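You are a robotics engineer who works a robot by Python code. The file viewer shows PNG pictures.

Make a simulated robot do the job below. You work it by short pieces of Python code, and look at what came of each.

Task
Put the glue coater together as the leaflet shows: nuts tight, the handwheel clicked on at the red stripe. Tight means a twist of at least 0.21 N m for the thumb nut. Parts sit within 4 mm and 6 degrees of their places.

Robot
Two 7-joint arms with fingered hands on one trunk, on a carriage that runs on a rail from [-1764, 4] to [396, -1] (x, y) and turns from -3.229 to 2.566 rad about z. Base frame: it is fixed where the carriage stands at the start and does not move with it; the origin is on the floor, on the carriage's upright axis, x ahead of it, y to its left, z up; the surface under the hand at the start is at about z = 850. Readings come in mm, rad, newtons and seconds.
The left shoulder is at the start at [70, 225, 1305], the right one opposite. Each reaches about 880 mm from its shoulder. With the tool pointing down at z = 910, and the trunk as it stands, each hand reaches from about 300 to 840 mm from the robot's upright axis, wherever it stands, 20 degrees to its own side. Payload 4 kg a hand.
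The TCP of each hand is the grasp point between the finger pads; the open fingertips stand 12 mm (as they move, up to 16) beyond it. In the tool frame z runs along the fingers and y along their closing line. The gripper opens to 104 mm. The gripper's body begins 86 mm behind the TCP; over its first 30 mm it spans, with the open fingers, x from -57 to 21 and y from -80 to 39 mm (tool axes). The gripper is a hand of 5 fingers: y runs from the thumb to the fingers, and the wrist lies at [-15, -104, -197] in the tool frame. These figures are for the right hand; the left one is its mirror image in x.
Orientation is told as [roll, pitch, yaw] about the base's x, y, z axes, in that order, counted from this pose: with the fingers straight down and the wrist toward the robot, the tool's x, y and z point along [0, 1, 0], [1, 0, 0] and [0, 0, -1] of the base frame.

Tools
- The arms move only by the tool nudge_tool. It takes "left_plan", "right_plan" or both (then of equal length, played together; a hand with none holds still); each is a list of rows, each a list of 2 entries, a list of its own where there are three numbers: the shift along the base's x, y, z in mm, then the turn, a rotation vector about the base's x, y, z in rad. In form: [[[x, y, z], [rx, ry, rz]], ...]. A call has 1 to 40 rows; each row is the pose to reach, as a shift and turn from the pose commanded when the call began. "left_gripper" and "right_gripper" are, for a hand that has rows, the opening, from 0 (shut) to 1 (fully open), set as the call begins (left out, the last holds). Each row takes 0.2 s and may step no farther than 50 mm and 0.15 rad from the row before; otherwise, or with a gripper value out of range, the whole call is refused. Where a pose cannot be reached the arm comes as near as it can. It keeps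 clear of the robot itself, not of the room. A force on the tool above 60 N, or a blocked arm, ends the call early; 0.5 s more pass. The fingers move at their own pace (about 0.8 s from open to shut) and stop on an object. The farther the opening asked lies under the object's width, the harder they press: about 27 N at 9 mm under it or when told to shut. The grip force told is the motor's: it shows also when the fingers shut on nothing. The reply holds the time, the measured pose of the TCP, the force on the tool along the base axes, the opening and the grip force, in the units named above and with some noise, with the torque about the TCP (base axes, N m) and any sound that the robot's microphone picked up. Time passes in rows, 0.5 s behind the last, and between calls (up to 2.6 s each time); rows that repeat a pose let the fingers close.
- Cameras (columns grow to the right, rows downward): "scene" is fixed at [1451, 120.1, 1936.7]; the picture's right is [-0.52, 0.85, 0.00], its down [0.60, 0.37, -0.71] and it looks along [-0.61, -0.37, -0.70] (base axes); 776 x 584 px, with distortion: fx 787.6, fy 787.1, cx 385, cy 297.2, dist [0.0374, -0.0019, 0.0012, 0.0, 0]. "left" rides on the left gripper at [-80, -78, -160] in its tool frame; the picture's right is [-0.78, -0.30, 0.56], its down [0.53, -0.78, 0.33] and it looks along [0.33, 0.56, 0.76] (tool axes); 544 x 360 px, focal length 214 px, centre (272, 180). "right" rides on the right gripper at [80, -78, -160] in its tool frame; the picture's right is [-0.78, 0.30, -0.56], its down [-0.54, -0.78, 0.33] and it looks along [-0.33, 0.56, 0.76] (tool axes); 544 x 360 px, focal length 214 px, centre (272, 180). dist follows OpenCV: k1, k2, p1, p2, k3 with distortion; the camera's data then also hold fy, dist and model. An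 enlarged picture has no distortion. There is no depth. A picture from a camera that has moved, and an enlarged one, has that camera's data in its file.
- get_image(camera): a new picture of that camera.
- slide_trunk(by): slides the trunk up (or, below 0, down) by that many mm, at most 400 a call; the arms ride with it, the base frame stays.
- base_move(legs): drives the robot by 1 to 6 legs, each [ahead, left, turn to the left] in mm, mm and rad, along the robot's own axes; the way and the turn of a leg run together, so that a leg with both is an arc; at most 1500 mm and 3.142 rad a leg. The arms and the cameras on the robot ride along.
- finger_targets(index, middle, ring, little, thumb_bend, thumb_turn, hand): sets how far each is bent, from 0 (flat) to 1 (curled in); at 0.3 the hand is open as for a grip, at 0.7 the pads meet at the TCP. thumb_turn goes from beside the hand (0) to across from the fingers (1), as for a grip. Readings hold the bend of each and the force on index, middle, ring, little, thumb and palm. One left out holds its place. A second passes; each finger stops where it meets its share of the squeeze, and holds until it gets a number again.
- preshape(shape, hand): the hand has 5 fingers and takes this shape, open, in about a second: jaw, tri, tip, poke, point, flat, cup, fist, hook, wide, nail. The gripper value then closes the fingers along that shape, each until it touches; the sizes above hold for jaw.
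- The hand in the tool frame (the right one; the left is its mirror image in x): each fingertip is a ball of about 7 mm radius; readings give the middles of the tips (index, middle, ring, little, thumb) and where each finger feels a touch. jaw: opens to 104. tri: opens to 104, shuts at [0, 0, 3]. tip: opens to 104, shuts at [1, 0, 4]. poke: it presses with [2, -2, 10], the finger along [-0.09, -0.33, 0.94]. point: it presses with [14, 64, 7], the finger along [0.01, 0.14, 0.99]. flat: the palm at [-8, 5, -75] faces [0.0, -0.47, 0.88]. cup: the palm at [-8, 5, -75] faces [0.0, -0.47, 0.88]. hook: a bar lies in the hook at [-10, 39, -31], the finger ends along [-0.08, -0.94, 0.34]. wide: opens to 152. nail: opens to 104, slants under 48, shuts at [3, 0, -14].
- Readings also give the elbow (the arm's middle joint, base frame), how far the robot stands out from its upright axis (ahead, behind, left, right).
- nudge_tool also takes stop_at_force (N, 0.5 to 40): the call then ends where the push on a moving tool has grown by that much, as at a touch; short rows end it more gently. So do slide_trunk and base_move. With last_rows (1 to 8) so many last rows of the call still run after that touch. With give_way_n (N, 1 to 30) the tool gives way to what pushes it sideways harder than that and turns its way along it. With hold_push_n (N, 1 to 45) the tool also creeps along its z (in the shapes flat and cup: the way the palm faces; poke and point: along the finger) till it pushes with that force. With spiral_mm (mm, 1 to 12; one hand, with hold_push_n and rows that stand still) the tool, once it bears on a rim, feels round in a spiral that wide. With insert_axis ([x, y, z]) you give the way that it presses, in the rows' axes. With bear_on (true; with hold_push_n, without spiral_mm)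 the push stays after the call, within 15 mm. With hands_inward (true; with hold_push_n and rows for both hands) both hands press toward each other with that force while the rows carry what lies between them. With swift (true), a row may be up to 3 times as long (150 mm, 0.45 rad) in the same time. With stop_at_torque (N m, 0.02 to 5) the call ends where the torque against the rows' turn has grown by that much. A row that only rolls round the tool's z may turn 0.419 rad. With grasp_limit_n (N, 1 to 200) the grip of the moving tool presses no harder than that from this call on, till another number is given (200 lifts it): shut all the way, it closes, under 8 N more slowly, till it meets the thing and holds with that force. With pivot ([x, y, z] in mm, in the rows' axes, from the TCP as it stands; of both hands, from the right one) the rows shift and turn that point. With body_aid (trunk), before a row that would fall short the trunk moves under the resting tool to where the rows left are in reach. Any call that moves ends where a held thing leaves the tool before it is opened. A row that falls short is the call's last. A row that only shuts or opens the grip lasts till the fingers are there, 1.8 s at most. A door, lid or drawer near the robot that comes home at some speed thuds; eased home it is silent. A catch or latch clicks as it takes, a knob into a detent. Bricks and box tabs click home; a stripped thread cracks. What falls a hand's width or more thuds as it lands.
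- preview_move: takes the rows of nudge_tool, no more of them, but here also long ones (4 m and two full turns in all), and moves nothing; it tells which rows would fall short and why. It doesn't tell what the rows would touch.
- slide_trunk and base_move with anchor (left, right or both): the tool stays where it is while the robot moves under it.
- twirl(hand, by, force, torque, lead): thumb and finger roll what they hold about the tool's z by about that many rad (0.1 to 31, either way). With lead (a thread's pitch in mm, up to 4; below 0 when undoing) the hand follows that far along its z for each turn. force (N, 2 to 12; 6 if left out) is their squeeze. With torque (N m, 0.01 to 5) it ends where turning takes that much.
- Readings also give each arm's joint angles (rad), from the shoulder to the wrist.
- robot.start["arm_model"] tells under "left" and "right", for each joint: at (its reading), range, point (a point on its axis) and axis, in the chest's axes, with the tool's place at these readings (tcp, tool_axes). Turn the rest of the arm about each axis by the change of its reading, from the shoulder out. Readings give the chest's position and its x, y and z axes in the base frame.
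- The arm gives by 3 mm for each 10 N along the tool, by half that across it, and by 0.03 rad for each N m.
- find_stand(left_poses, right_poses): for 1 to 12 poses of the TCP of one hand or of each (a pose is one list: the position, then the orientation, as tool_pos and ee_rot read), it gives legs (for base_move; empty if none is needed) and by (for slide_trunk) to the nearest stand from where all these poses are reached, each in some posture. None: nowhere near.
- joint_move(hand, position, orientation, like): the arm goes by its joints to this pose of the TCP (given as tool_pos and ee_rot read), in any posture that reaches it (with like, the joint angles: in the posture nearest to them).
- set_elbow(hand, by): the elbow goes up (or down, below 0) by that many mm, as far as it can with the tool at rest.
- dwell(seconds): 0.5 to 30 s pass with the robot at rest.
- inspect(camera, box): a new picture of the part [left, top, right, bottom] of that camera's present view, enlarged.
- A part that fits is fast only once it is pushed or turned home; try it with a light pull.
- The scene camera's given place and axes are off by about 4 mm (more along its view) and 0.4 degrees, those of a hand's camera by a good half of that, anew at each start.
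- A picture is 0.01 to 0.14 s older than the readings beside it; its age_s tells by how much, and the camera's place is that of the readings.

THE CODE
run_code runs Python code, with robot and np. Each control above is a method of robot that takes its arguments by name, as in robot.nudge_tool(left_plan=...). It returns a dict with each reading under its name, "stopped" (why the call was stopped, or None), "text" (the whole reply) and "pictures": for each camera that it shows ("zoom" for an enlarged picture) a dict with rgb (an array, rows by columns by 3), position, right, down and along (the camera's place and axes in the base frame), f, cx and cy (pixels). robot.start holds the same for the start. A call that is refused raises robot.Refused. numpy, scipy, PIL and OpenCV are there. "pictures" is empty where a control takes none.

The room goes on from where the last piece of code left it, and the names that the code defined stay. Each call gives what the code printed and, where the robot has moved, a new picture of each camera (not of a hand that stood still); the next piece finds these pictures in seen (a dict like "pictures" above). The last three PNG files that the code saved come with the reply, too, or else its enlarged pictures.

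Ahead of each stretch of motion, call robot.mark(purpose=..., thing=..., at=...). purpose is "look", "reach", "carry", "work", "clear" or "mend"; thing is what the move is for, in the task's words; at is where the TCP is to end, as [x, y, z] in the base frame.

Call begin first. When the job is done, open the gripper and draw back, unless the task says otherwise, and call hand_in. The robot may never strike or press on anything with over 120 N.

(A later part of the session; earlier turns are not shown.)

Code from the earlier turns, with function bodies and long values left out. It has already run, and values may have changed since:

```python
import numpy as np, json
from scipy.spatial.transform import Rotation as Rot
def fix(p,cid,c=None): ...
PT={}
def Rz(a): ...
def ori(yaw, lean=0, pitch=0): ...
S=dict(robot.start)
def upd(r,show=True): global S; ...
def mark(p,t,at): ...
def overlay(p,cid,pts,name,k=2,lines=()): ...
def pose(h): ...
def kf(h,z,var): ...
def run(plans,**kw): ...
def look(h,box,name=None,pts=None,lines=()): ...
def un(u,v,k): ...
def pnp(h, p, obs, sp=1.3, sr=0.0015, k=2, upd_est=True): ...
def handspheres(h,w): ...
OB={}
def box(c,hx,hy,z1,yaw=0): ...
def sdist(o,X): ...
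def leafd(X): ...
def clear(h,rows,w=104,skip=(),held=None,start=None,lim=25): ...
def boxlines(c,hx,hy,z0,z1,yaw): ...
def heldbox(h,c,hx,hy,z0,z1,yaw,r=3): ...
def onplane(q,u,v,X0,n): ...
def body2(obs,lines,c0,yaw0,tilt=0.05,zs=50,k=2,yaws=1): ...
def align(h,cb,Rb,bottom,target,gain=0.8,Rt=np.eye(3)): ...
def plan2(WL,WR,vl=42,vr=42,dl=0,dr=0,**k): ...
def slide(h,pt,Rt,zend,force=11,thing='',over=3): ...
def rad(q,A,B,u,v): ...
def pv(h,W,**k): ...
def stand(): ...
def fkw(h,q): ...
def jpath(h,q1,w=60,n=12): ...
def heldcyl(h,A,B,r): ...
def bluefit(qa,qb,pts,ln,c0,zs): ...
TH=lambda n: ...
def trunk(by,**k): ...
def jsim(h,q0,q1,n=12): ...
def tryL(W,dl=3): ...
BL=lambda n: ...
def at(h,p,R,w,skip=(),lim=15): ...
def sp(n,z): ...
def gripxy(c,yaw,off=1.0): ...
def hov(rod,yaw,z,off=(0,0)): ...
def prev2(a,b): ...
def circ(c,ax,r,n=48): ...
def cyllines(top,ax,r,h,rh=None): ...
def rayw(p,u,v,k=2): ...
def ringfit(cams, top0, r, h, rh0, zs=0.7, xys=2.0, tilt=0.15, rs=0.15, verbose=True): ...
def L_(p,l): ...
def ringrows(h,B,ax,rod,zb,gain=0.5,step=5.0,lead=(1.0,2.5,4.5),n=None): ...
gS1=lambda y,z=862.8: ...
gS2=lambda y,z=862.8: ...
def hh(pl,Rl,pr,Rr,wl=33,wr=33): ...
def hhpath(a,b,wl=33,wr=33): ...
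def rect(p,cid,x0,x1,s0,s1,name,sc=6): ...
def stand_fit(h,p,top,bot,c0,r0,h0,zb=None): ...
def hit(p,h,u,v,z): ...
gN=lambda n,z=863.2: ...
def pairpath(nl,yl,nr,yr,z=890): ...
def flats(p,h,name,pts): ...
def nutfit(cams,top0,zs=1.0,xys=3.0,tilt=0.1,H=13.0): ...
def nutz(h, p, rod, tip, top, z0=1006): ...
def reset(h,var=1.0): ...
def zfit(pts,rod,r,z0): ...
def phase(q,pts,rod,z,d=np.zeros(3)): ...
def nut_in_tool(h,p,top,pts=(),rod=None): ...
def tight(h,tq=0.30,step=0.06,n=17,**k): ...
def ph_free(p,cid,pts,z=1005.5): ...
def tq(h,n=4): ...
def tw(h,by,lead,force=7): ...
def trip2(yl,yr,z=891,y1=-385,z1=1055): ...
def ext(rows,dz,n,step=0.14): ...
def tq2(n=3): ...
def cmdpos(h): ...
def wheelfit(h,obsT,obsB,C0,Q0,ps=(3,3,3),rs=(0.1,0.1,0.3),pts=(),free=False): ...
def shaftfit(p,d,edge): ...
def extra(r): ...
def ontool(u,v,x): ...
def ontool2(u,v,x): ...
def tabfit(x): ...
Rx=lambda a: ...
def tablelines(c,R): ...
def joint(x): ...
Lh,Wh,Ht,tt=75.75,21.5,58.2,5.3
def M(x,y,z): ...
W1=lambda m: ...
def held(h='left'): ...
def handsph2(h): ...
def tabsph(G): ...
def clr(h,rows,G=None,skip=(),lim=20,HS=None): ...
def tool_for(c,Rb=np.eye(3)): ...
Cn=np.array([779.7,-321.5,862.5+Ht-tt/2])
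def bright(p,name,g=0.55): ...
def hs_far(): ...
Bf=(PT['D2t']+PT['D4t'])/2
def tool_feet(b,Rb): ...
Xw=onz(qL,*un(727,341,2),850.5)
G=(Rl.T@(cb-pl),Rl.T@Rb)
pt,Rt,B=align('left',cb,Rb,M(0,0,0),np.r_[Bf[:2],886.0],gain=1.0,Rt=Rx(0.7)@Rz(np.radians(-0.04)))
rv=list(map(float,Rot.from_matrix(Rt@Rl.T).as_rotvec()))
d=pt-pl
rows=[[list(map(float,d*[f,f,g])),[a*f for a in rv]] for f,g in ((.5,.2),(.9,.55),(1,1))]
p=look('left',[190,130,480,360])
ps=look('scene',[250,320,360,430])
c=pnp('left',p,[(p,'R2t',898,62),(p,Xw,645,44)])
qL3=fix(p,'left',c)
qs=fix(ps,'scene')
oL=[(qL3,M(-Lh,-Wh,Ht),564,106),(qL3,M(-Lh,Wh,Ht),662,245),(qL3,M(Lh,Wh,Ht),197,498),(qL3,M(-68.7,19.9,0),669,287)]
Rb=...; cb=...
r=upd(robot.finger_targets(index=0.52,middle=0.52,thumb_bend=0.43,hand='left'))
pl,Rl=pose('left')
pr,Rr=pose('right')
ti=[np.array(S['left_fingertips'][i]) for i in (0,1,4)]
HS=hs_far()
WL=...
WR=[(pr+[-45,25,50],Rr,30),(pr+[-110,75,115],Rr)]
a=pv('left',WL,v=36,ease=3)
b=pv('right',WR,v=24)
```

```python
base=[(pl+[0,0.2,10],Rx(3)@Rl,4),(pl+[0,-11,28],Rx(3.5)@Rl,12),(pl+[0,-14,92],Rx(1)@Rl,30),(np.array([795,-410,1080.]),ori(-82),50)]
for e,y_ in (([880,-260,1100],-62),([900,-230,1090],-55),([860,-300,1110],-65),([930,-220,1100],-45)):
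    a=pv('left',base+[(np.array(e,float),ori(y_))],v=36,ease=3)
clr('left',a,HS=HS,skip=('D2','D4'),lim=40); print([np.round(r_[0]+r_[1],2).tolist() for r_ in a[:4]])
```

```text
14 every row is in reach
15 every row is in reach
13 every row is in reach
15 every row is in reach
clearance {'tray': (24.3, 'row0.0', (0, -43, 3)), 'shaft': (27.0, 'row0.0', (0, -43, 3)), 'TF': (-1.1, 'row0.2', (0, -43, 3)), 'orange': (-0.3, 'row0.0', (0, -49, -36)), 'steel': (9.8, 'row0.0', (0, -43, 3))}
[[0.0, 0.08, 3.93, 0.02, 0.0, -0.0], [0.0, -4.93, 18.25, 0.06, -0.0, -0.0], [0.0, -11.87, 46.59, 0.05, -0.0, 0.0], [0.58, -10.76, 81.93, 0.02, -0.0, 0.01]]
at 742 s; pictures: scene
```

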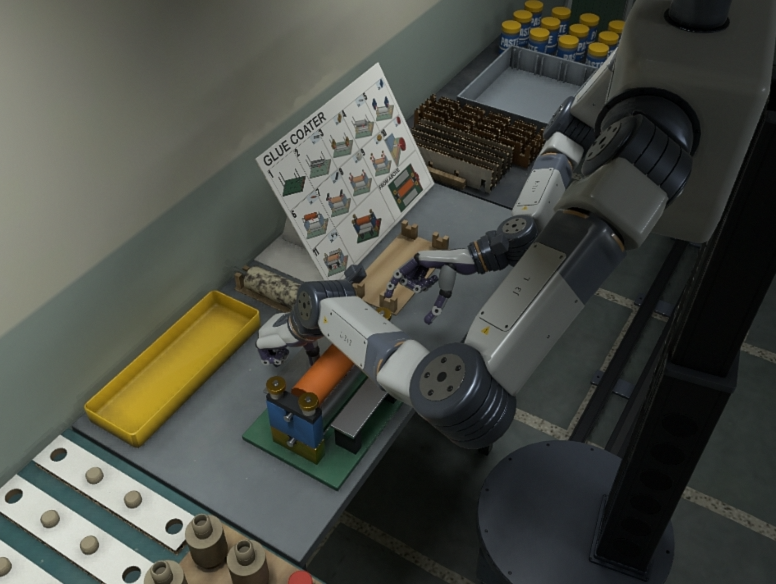

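```python
WL=base[:3]+[(np.array([800,-385,1090.]),ori(-80))]
a=pv('left',WL,v=34,ease=3); clr('left',a,HS=HS,skip=('D2','D4'))
mark('clear','grey table',WL[-1][0])
r=run({'left':(a,None)}); extra(r)
p=look('left',[230,130,480,360]); overlay(p,'left',[PT['R1t'],PT['R2t'],PT['R3t'],PT['R4t']],'a.png',lines=tablelines(Cn,np.eye(3))[:1]+tablelines(np.r_[Bf[:2],Cn[2]],np.eye(3))[:1])
pR=look('right',[150,130,300,290]); bright(pR,'c.png',0.7)
```

```text
10 every row is in reach
clearance {'TF': (-1.1, 'row0.4', (0, -43, 3)), 'orange': (-0.3, 'row0.0', (0, -49, -36)), 'steel': (9.8, 'row0.0', (0, -43, 3))}
t=744.5 left pos [ 799.7 -385.1 1090.1] rpy° [  0.3  -0.1 -80.3] F [0.7, 0.3, 0.3] T [0.02, 0.0, -0.01] w 59.3 grip 0.0 ff [0.1, 0.0, 0.0, 0.0, 0.0, 0.0] stopped: None
   >> ["left joints allow a turn about the tool's z of: [3.84, -1.92]"]
   est [ 799.8 -385.1 1090.1]
['time: 744.5', "left joints allow a turn about the tool's z of: [3.84, -1.92]"]
at 744 s; pictures: scene, left, a.png, c.png
```

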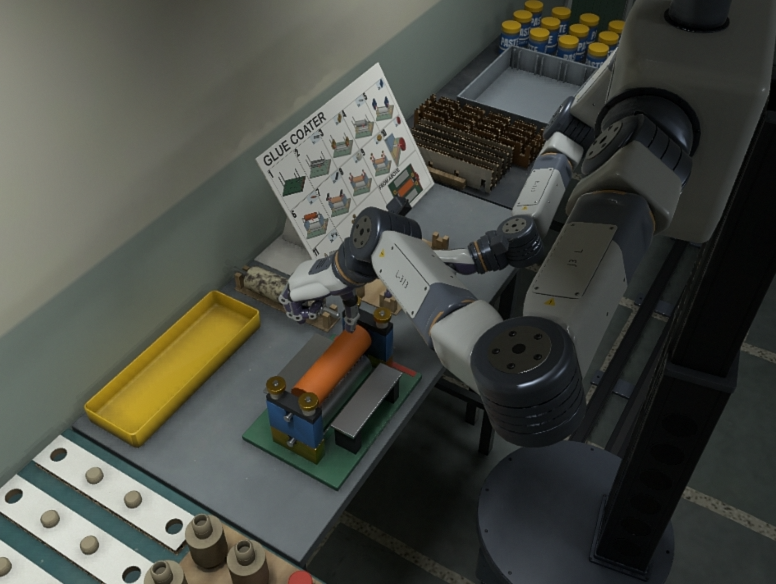

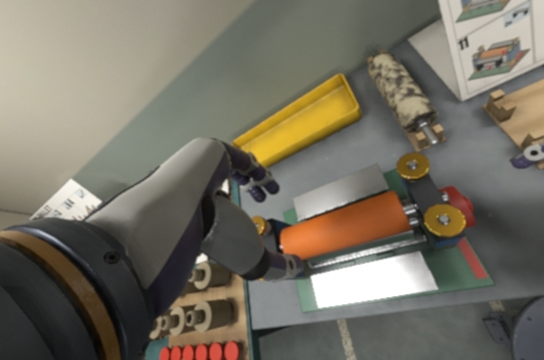

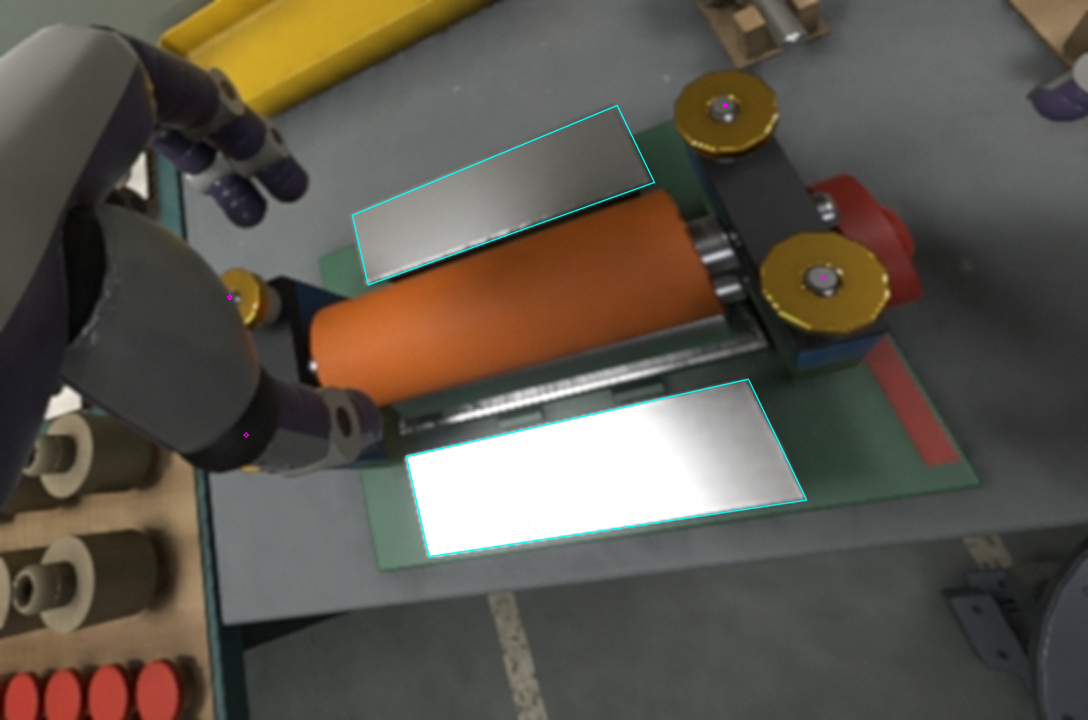

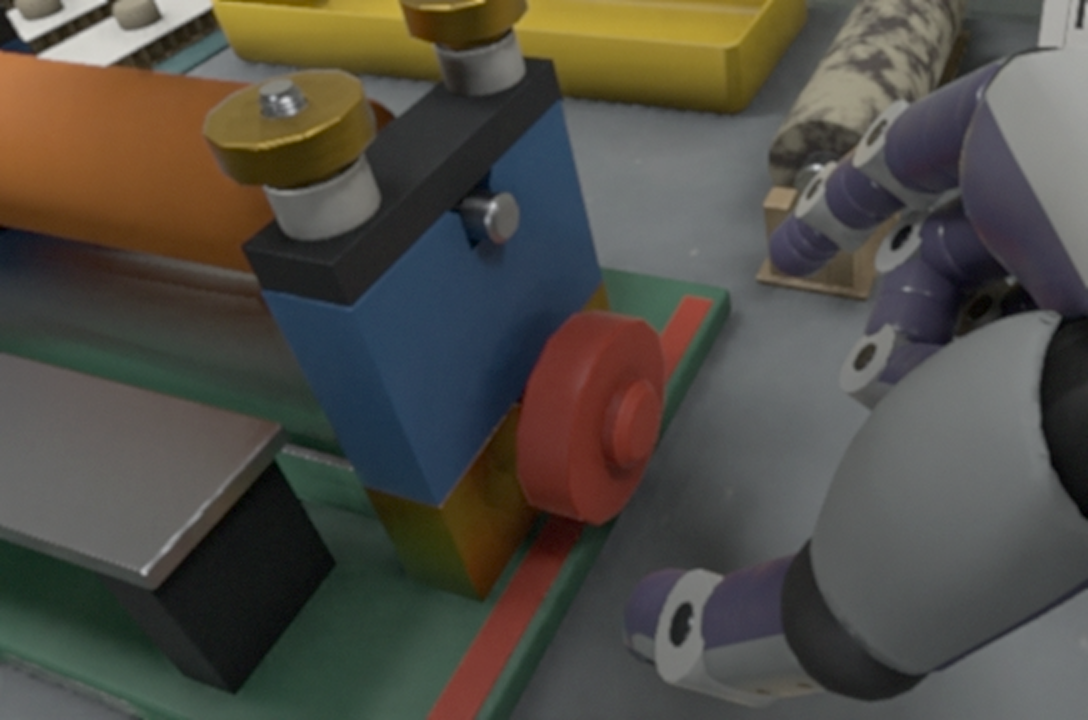

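```python
an=np.linspace(0,2*np.pi,49)
ring=lambda x,r=28:[np.array([x,-387.4+r*np.cos(a),896.5+r*np.sin(a)]) for a in an]
pW=look('right',[190,170,280,270]); overlay(pW,'right',[],'a.png',lines=[ring(636),ring(650.8)])
pW2=look('left',[410,160,500,250]); overlay(pW2,'left',[PT['R1t']],'b.png',lines=[ring(636),ring(650.8)])
pLf=look('right',[335,60,544,215]); bright(pLf,'c.png',0.8)
```

```text
at 744 s; pictures: a.png, b.png, c.png
```

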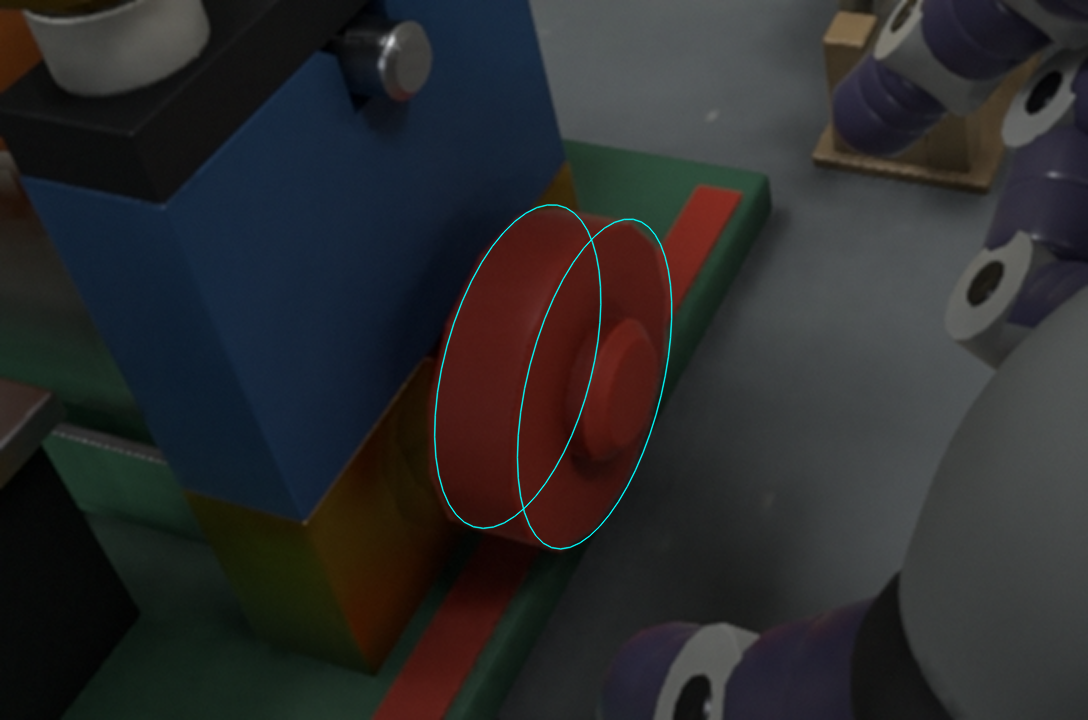

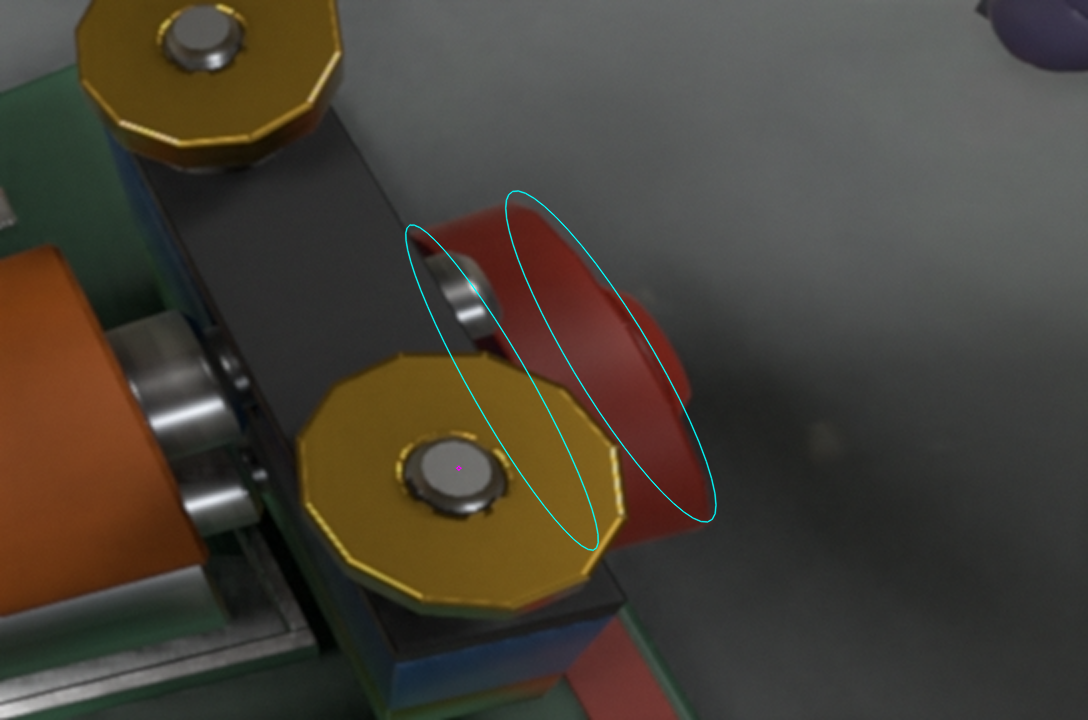

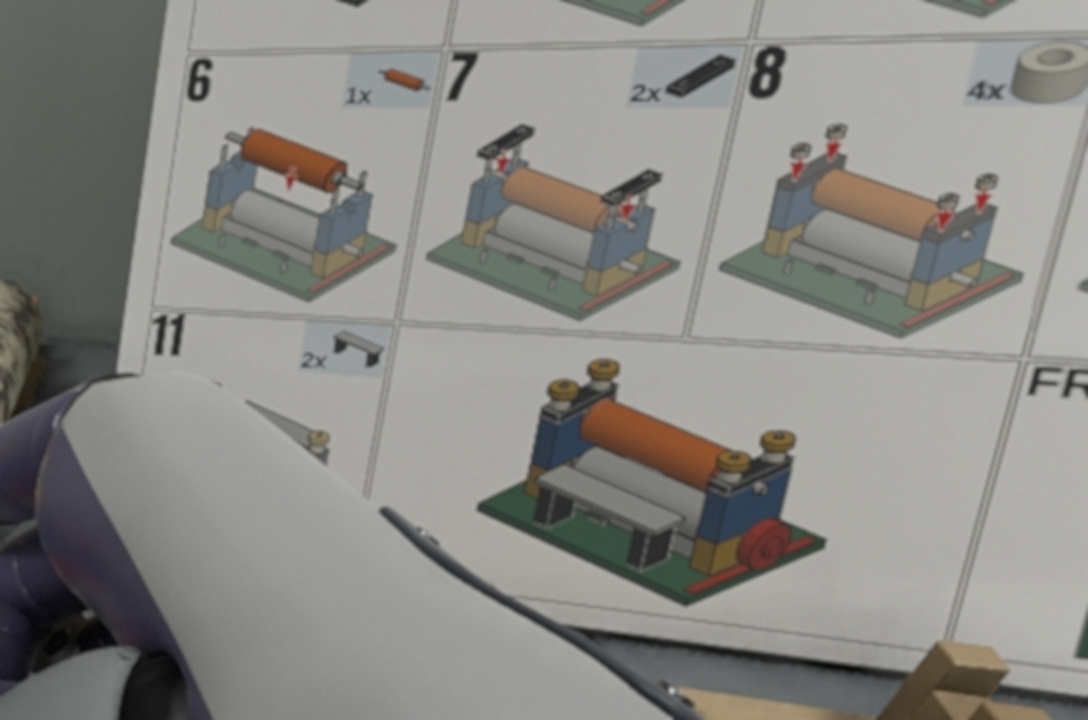

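```python
pr,Rr=pose('right')
WL=[(np.array([880,-260,1105.]),ori(-62))]; WR=[(pr+[-40,25,50],Rr,30),(pr+[-90,70,105],Rr)]
a,b=plan2(WL,WR,vl=30,vr=30); print(robot.preview_move(left_plan=a,right_plan=b)['text'].split('\n')[0]); clear('left',a,104); clear('right',b,104)
```

```text
every row is in reach
clearance {}
clearance {}
at 744 s; pictures: scene
```

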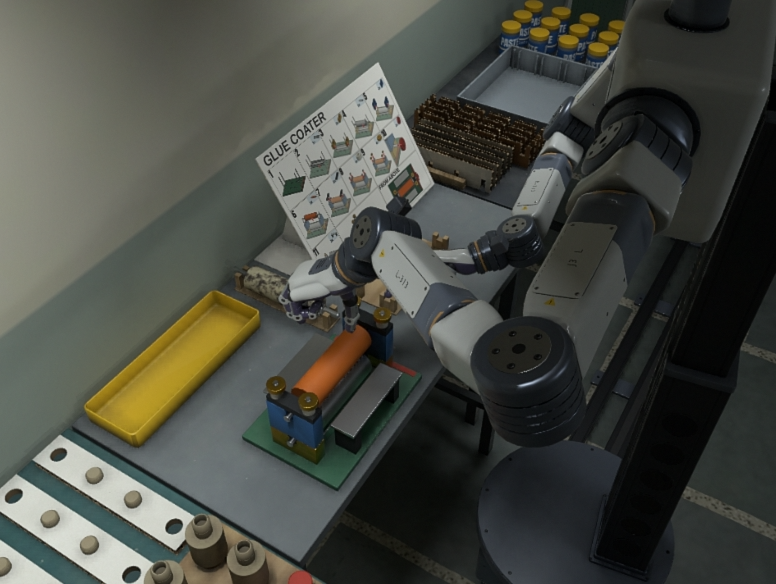

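```python
mark('clear','glue coater',WL[-1][0])
r=run({'left':(a,1.0),'right':(b,1.0)}); extra(r)
pR=look('right',[70,110,310,290]); bright(pR,'a.png',0.75)
ps=look('scene',[225,285,425,495]); bright(ps,'b.png',0.75)
```

```text
t=746.4 left pos [ 881.  -258.7 1105.7] rpy° [  0.1  -0.1 -61.8] F [-0.8, 0.1, 0.1] T [-0.01, 0.0, -0.02] w 92.8 grip 0.0 ff [0.1, 0.0, 0.0, 0.0, 0.1, 0.1] stopped: None
   >> ["left joints allow a turn about the tool's z of: [6.283, -1.745]", "right joints allow a turn about the tool's z of: [0.175, -4.014]"]
   est [ 880.6 -259.2 1105.4]
t=746.4 right pos [ 492.9 -287.8 1053.5] rpy° [ 45.7 -15.  -89.7] F [-0.6, 0.8, -0.1] T [0.02, 0.0, -0.03] w 89.1 grip 0.0 ff [0.1, 0.0, 0.1, 0.0, 0.1, 0.0] stopped: None
   >> ["left joints allow a turn about the tool's z of: [6.283, -1.745]", "right joints allow a turn about the tool's z of: [0.175, -4.014]"]
   est [ 493.9 -287.9 1053.1]
['time: 746.4', "left joints allow a turn about the tool's z of: [6.283, -1.745]", "right joints allow a turn about the tool's z of: [0.175, -4.014]"]
at 747 s; pictures: scene, right, left, a.png, b.png
```

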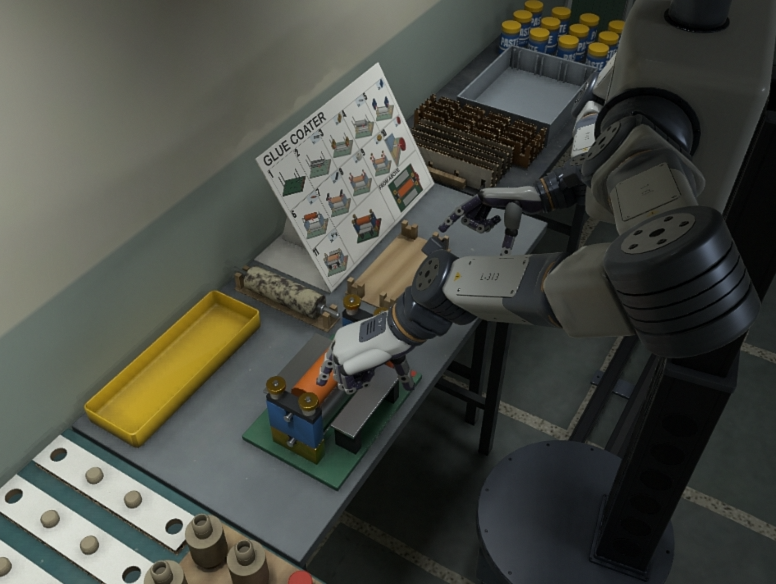

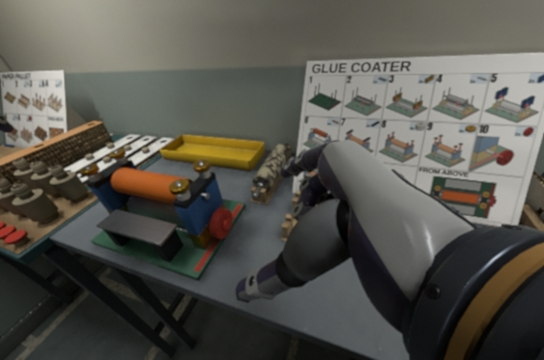

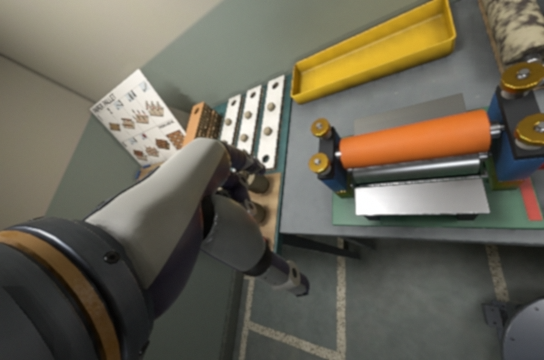

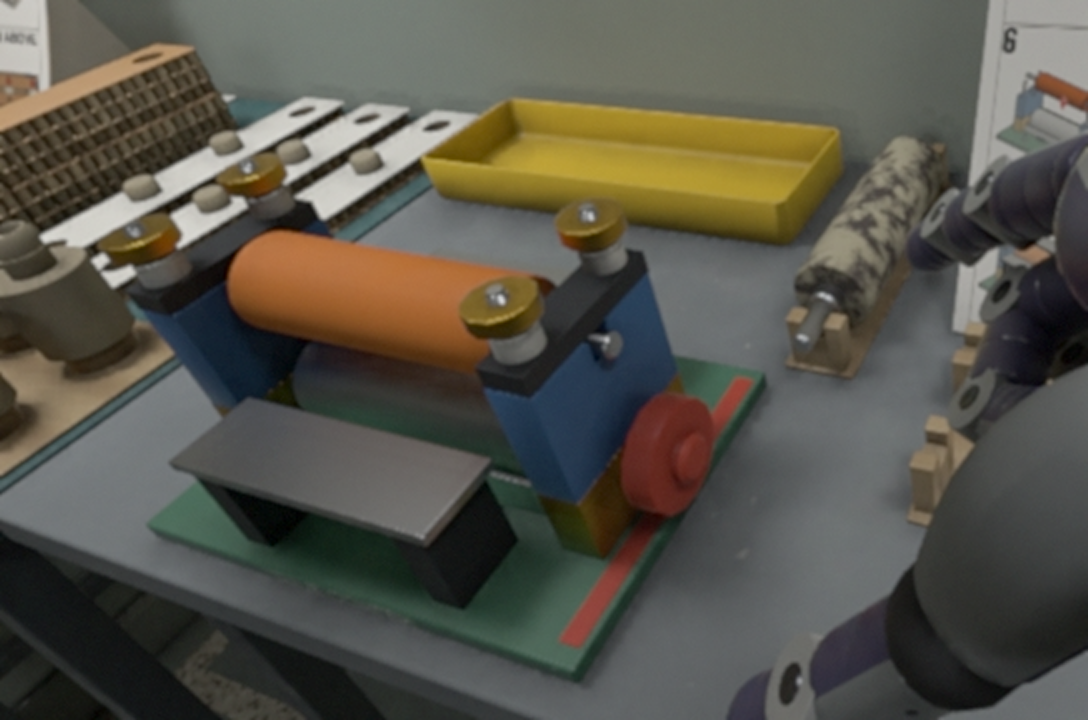

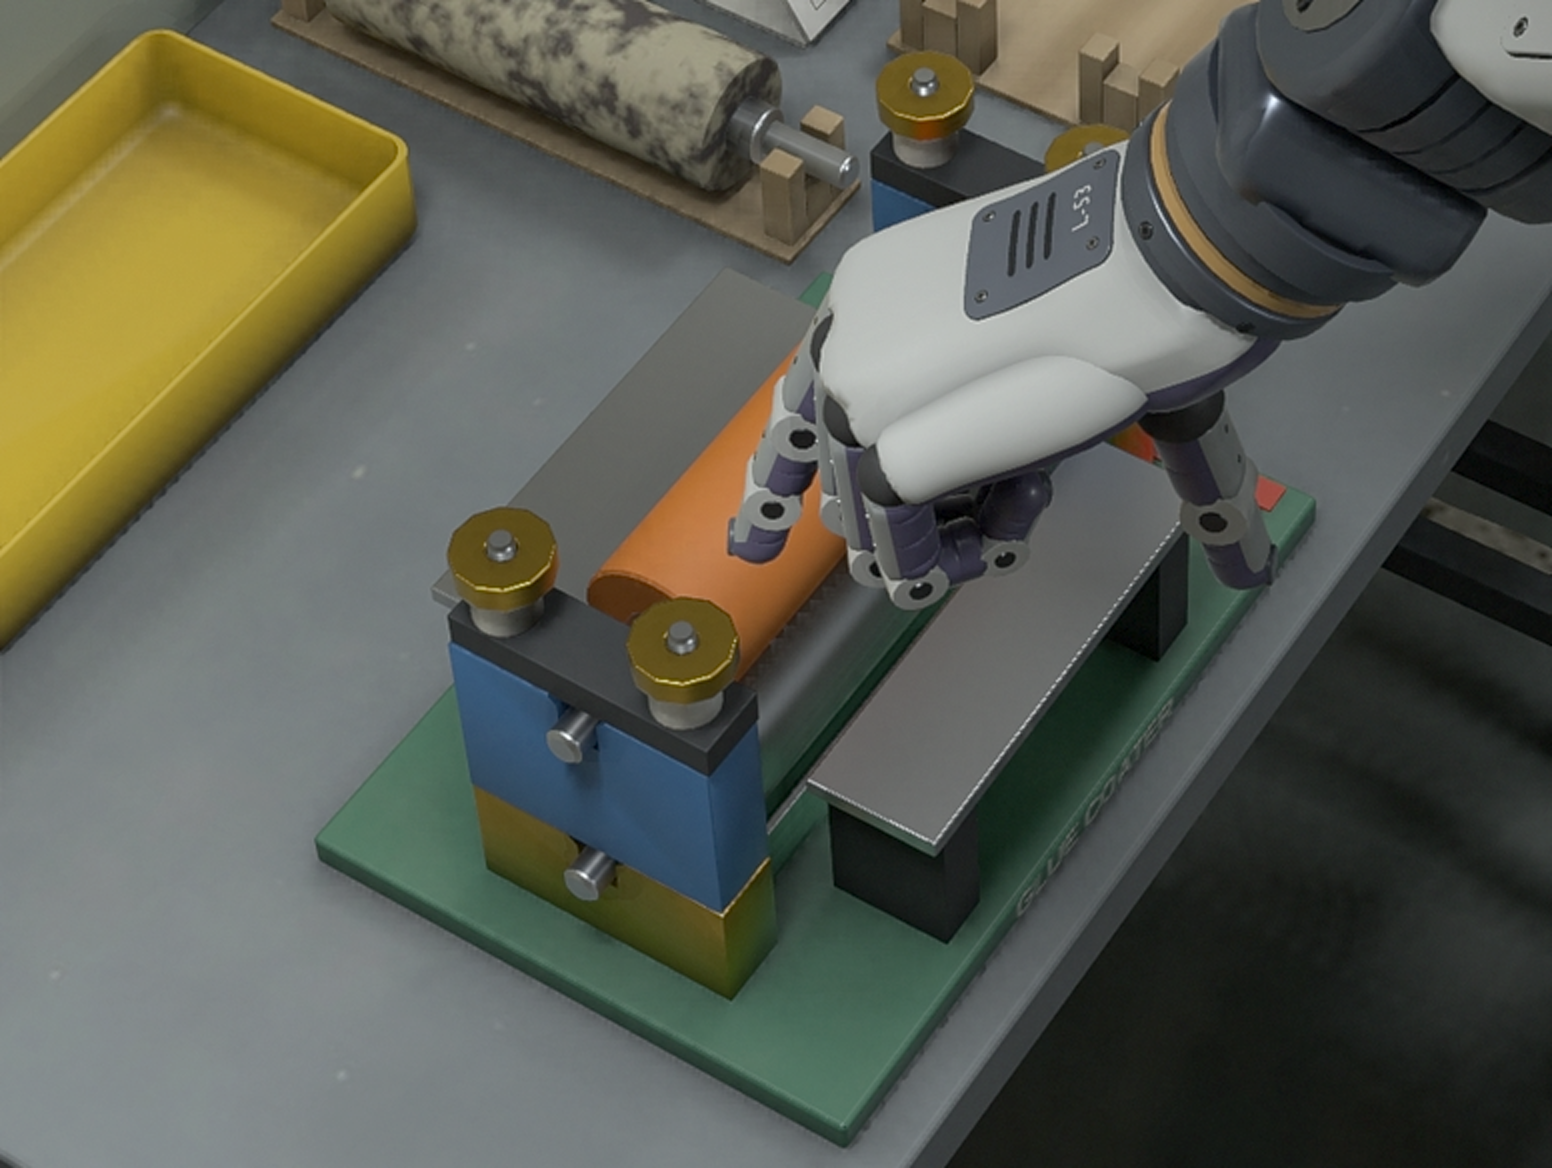

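Request:
hand_in()

```text
Handed in.
```

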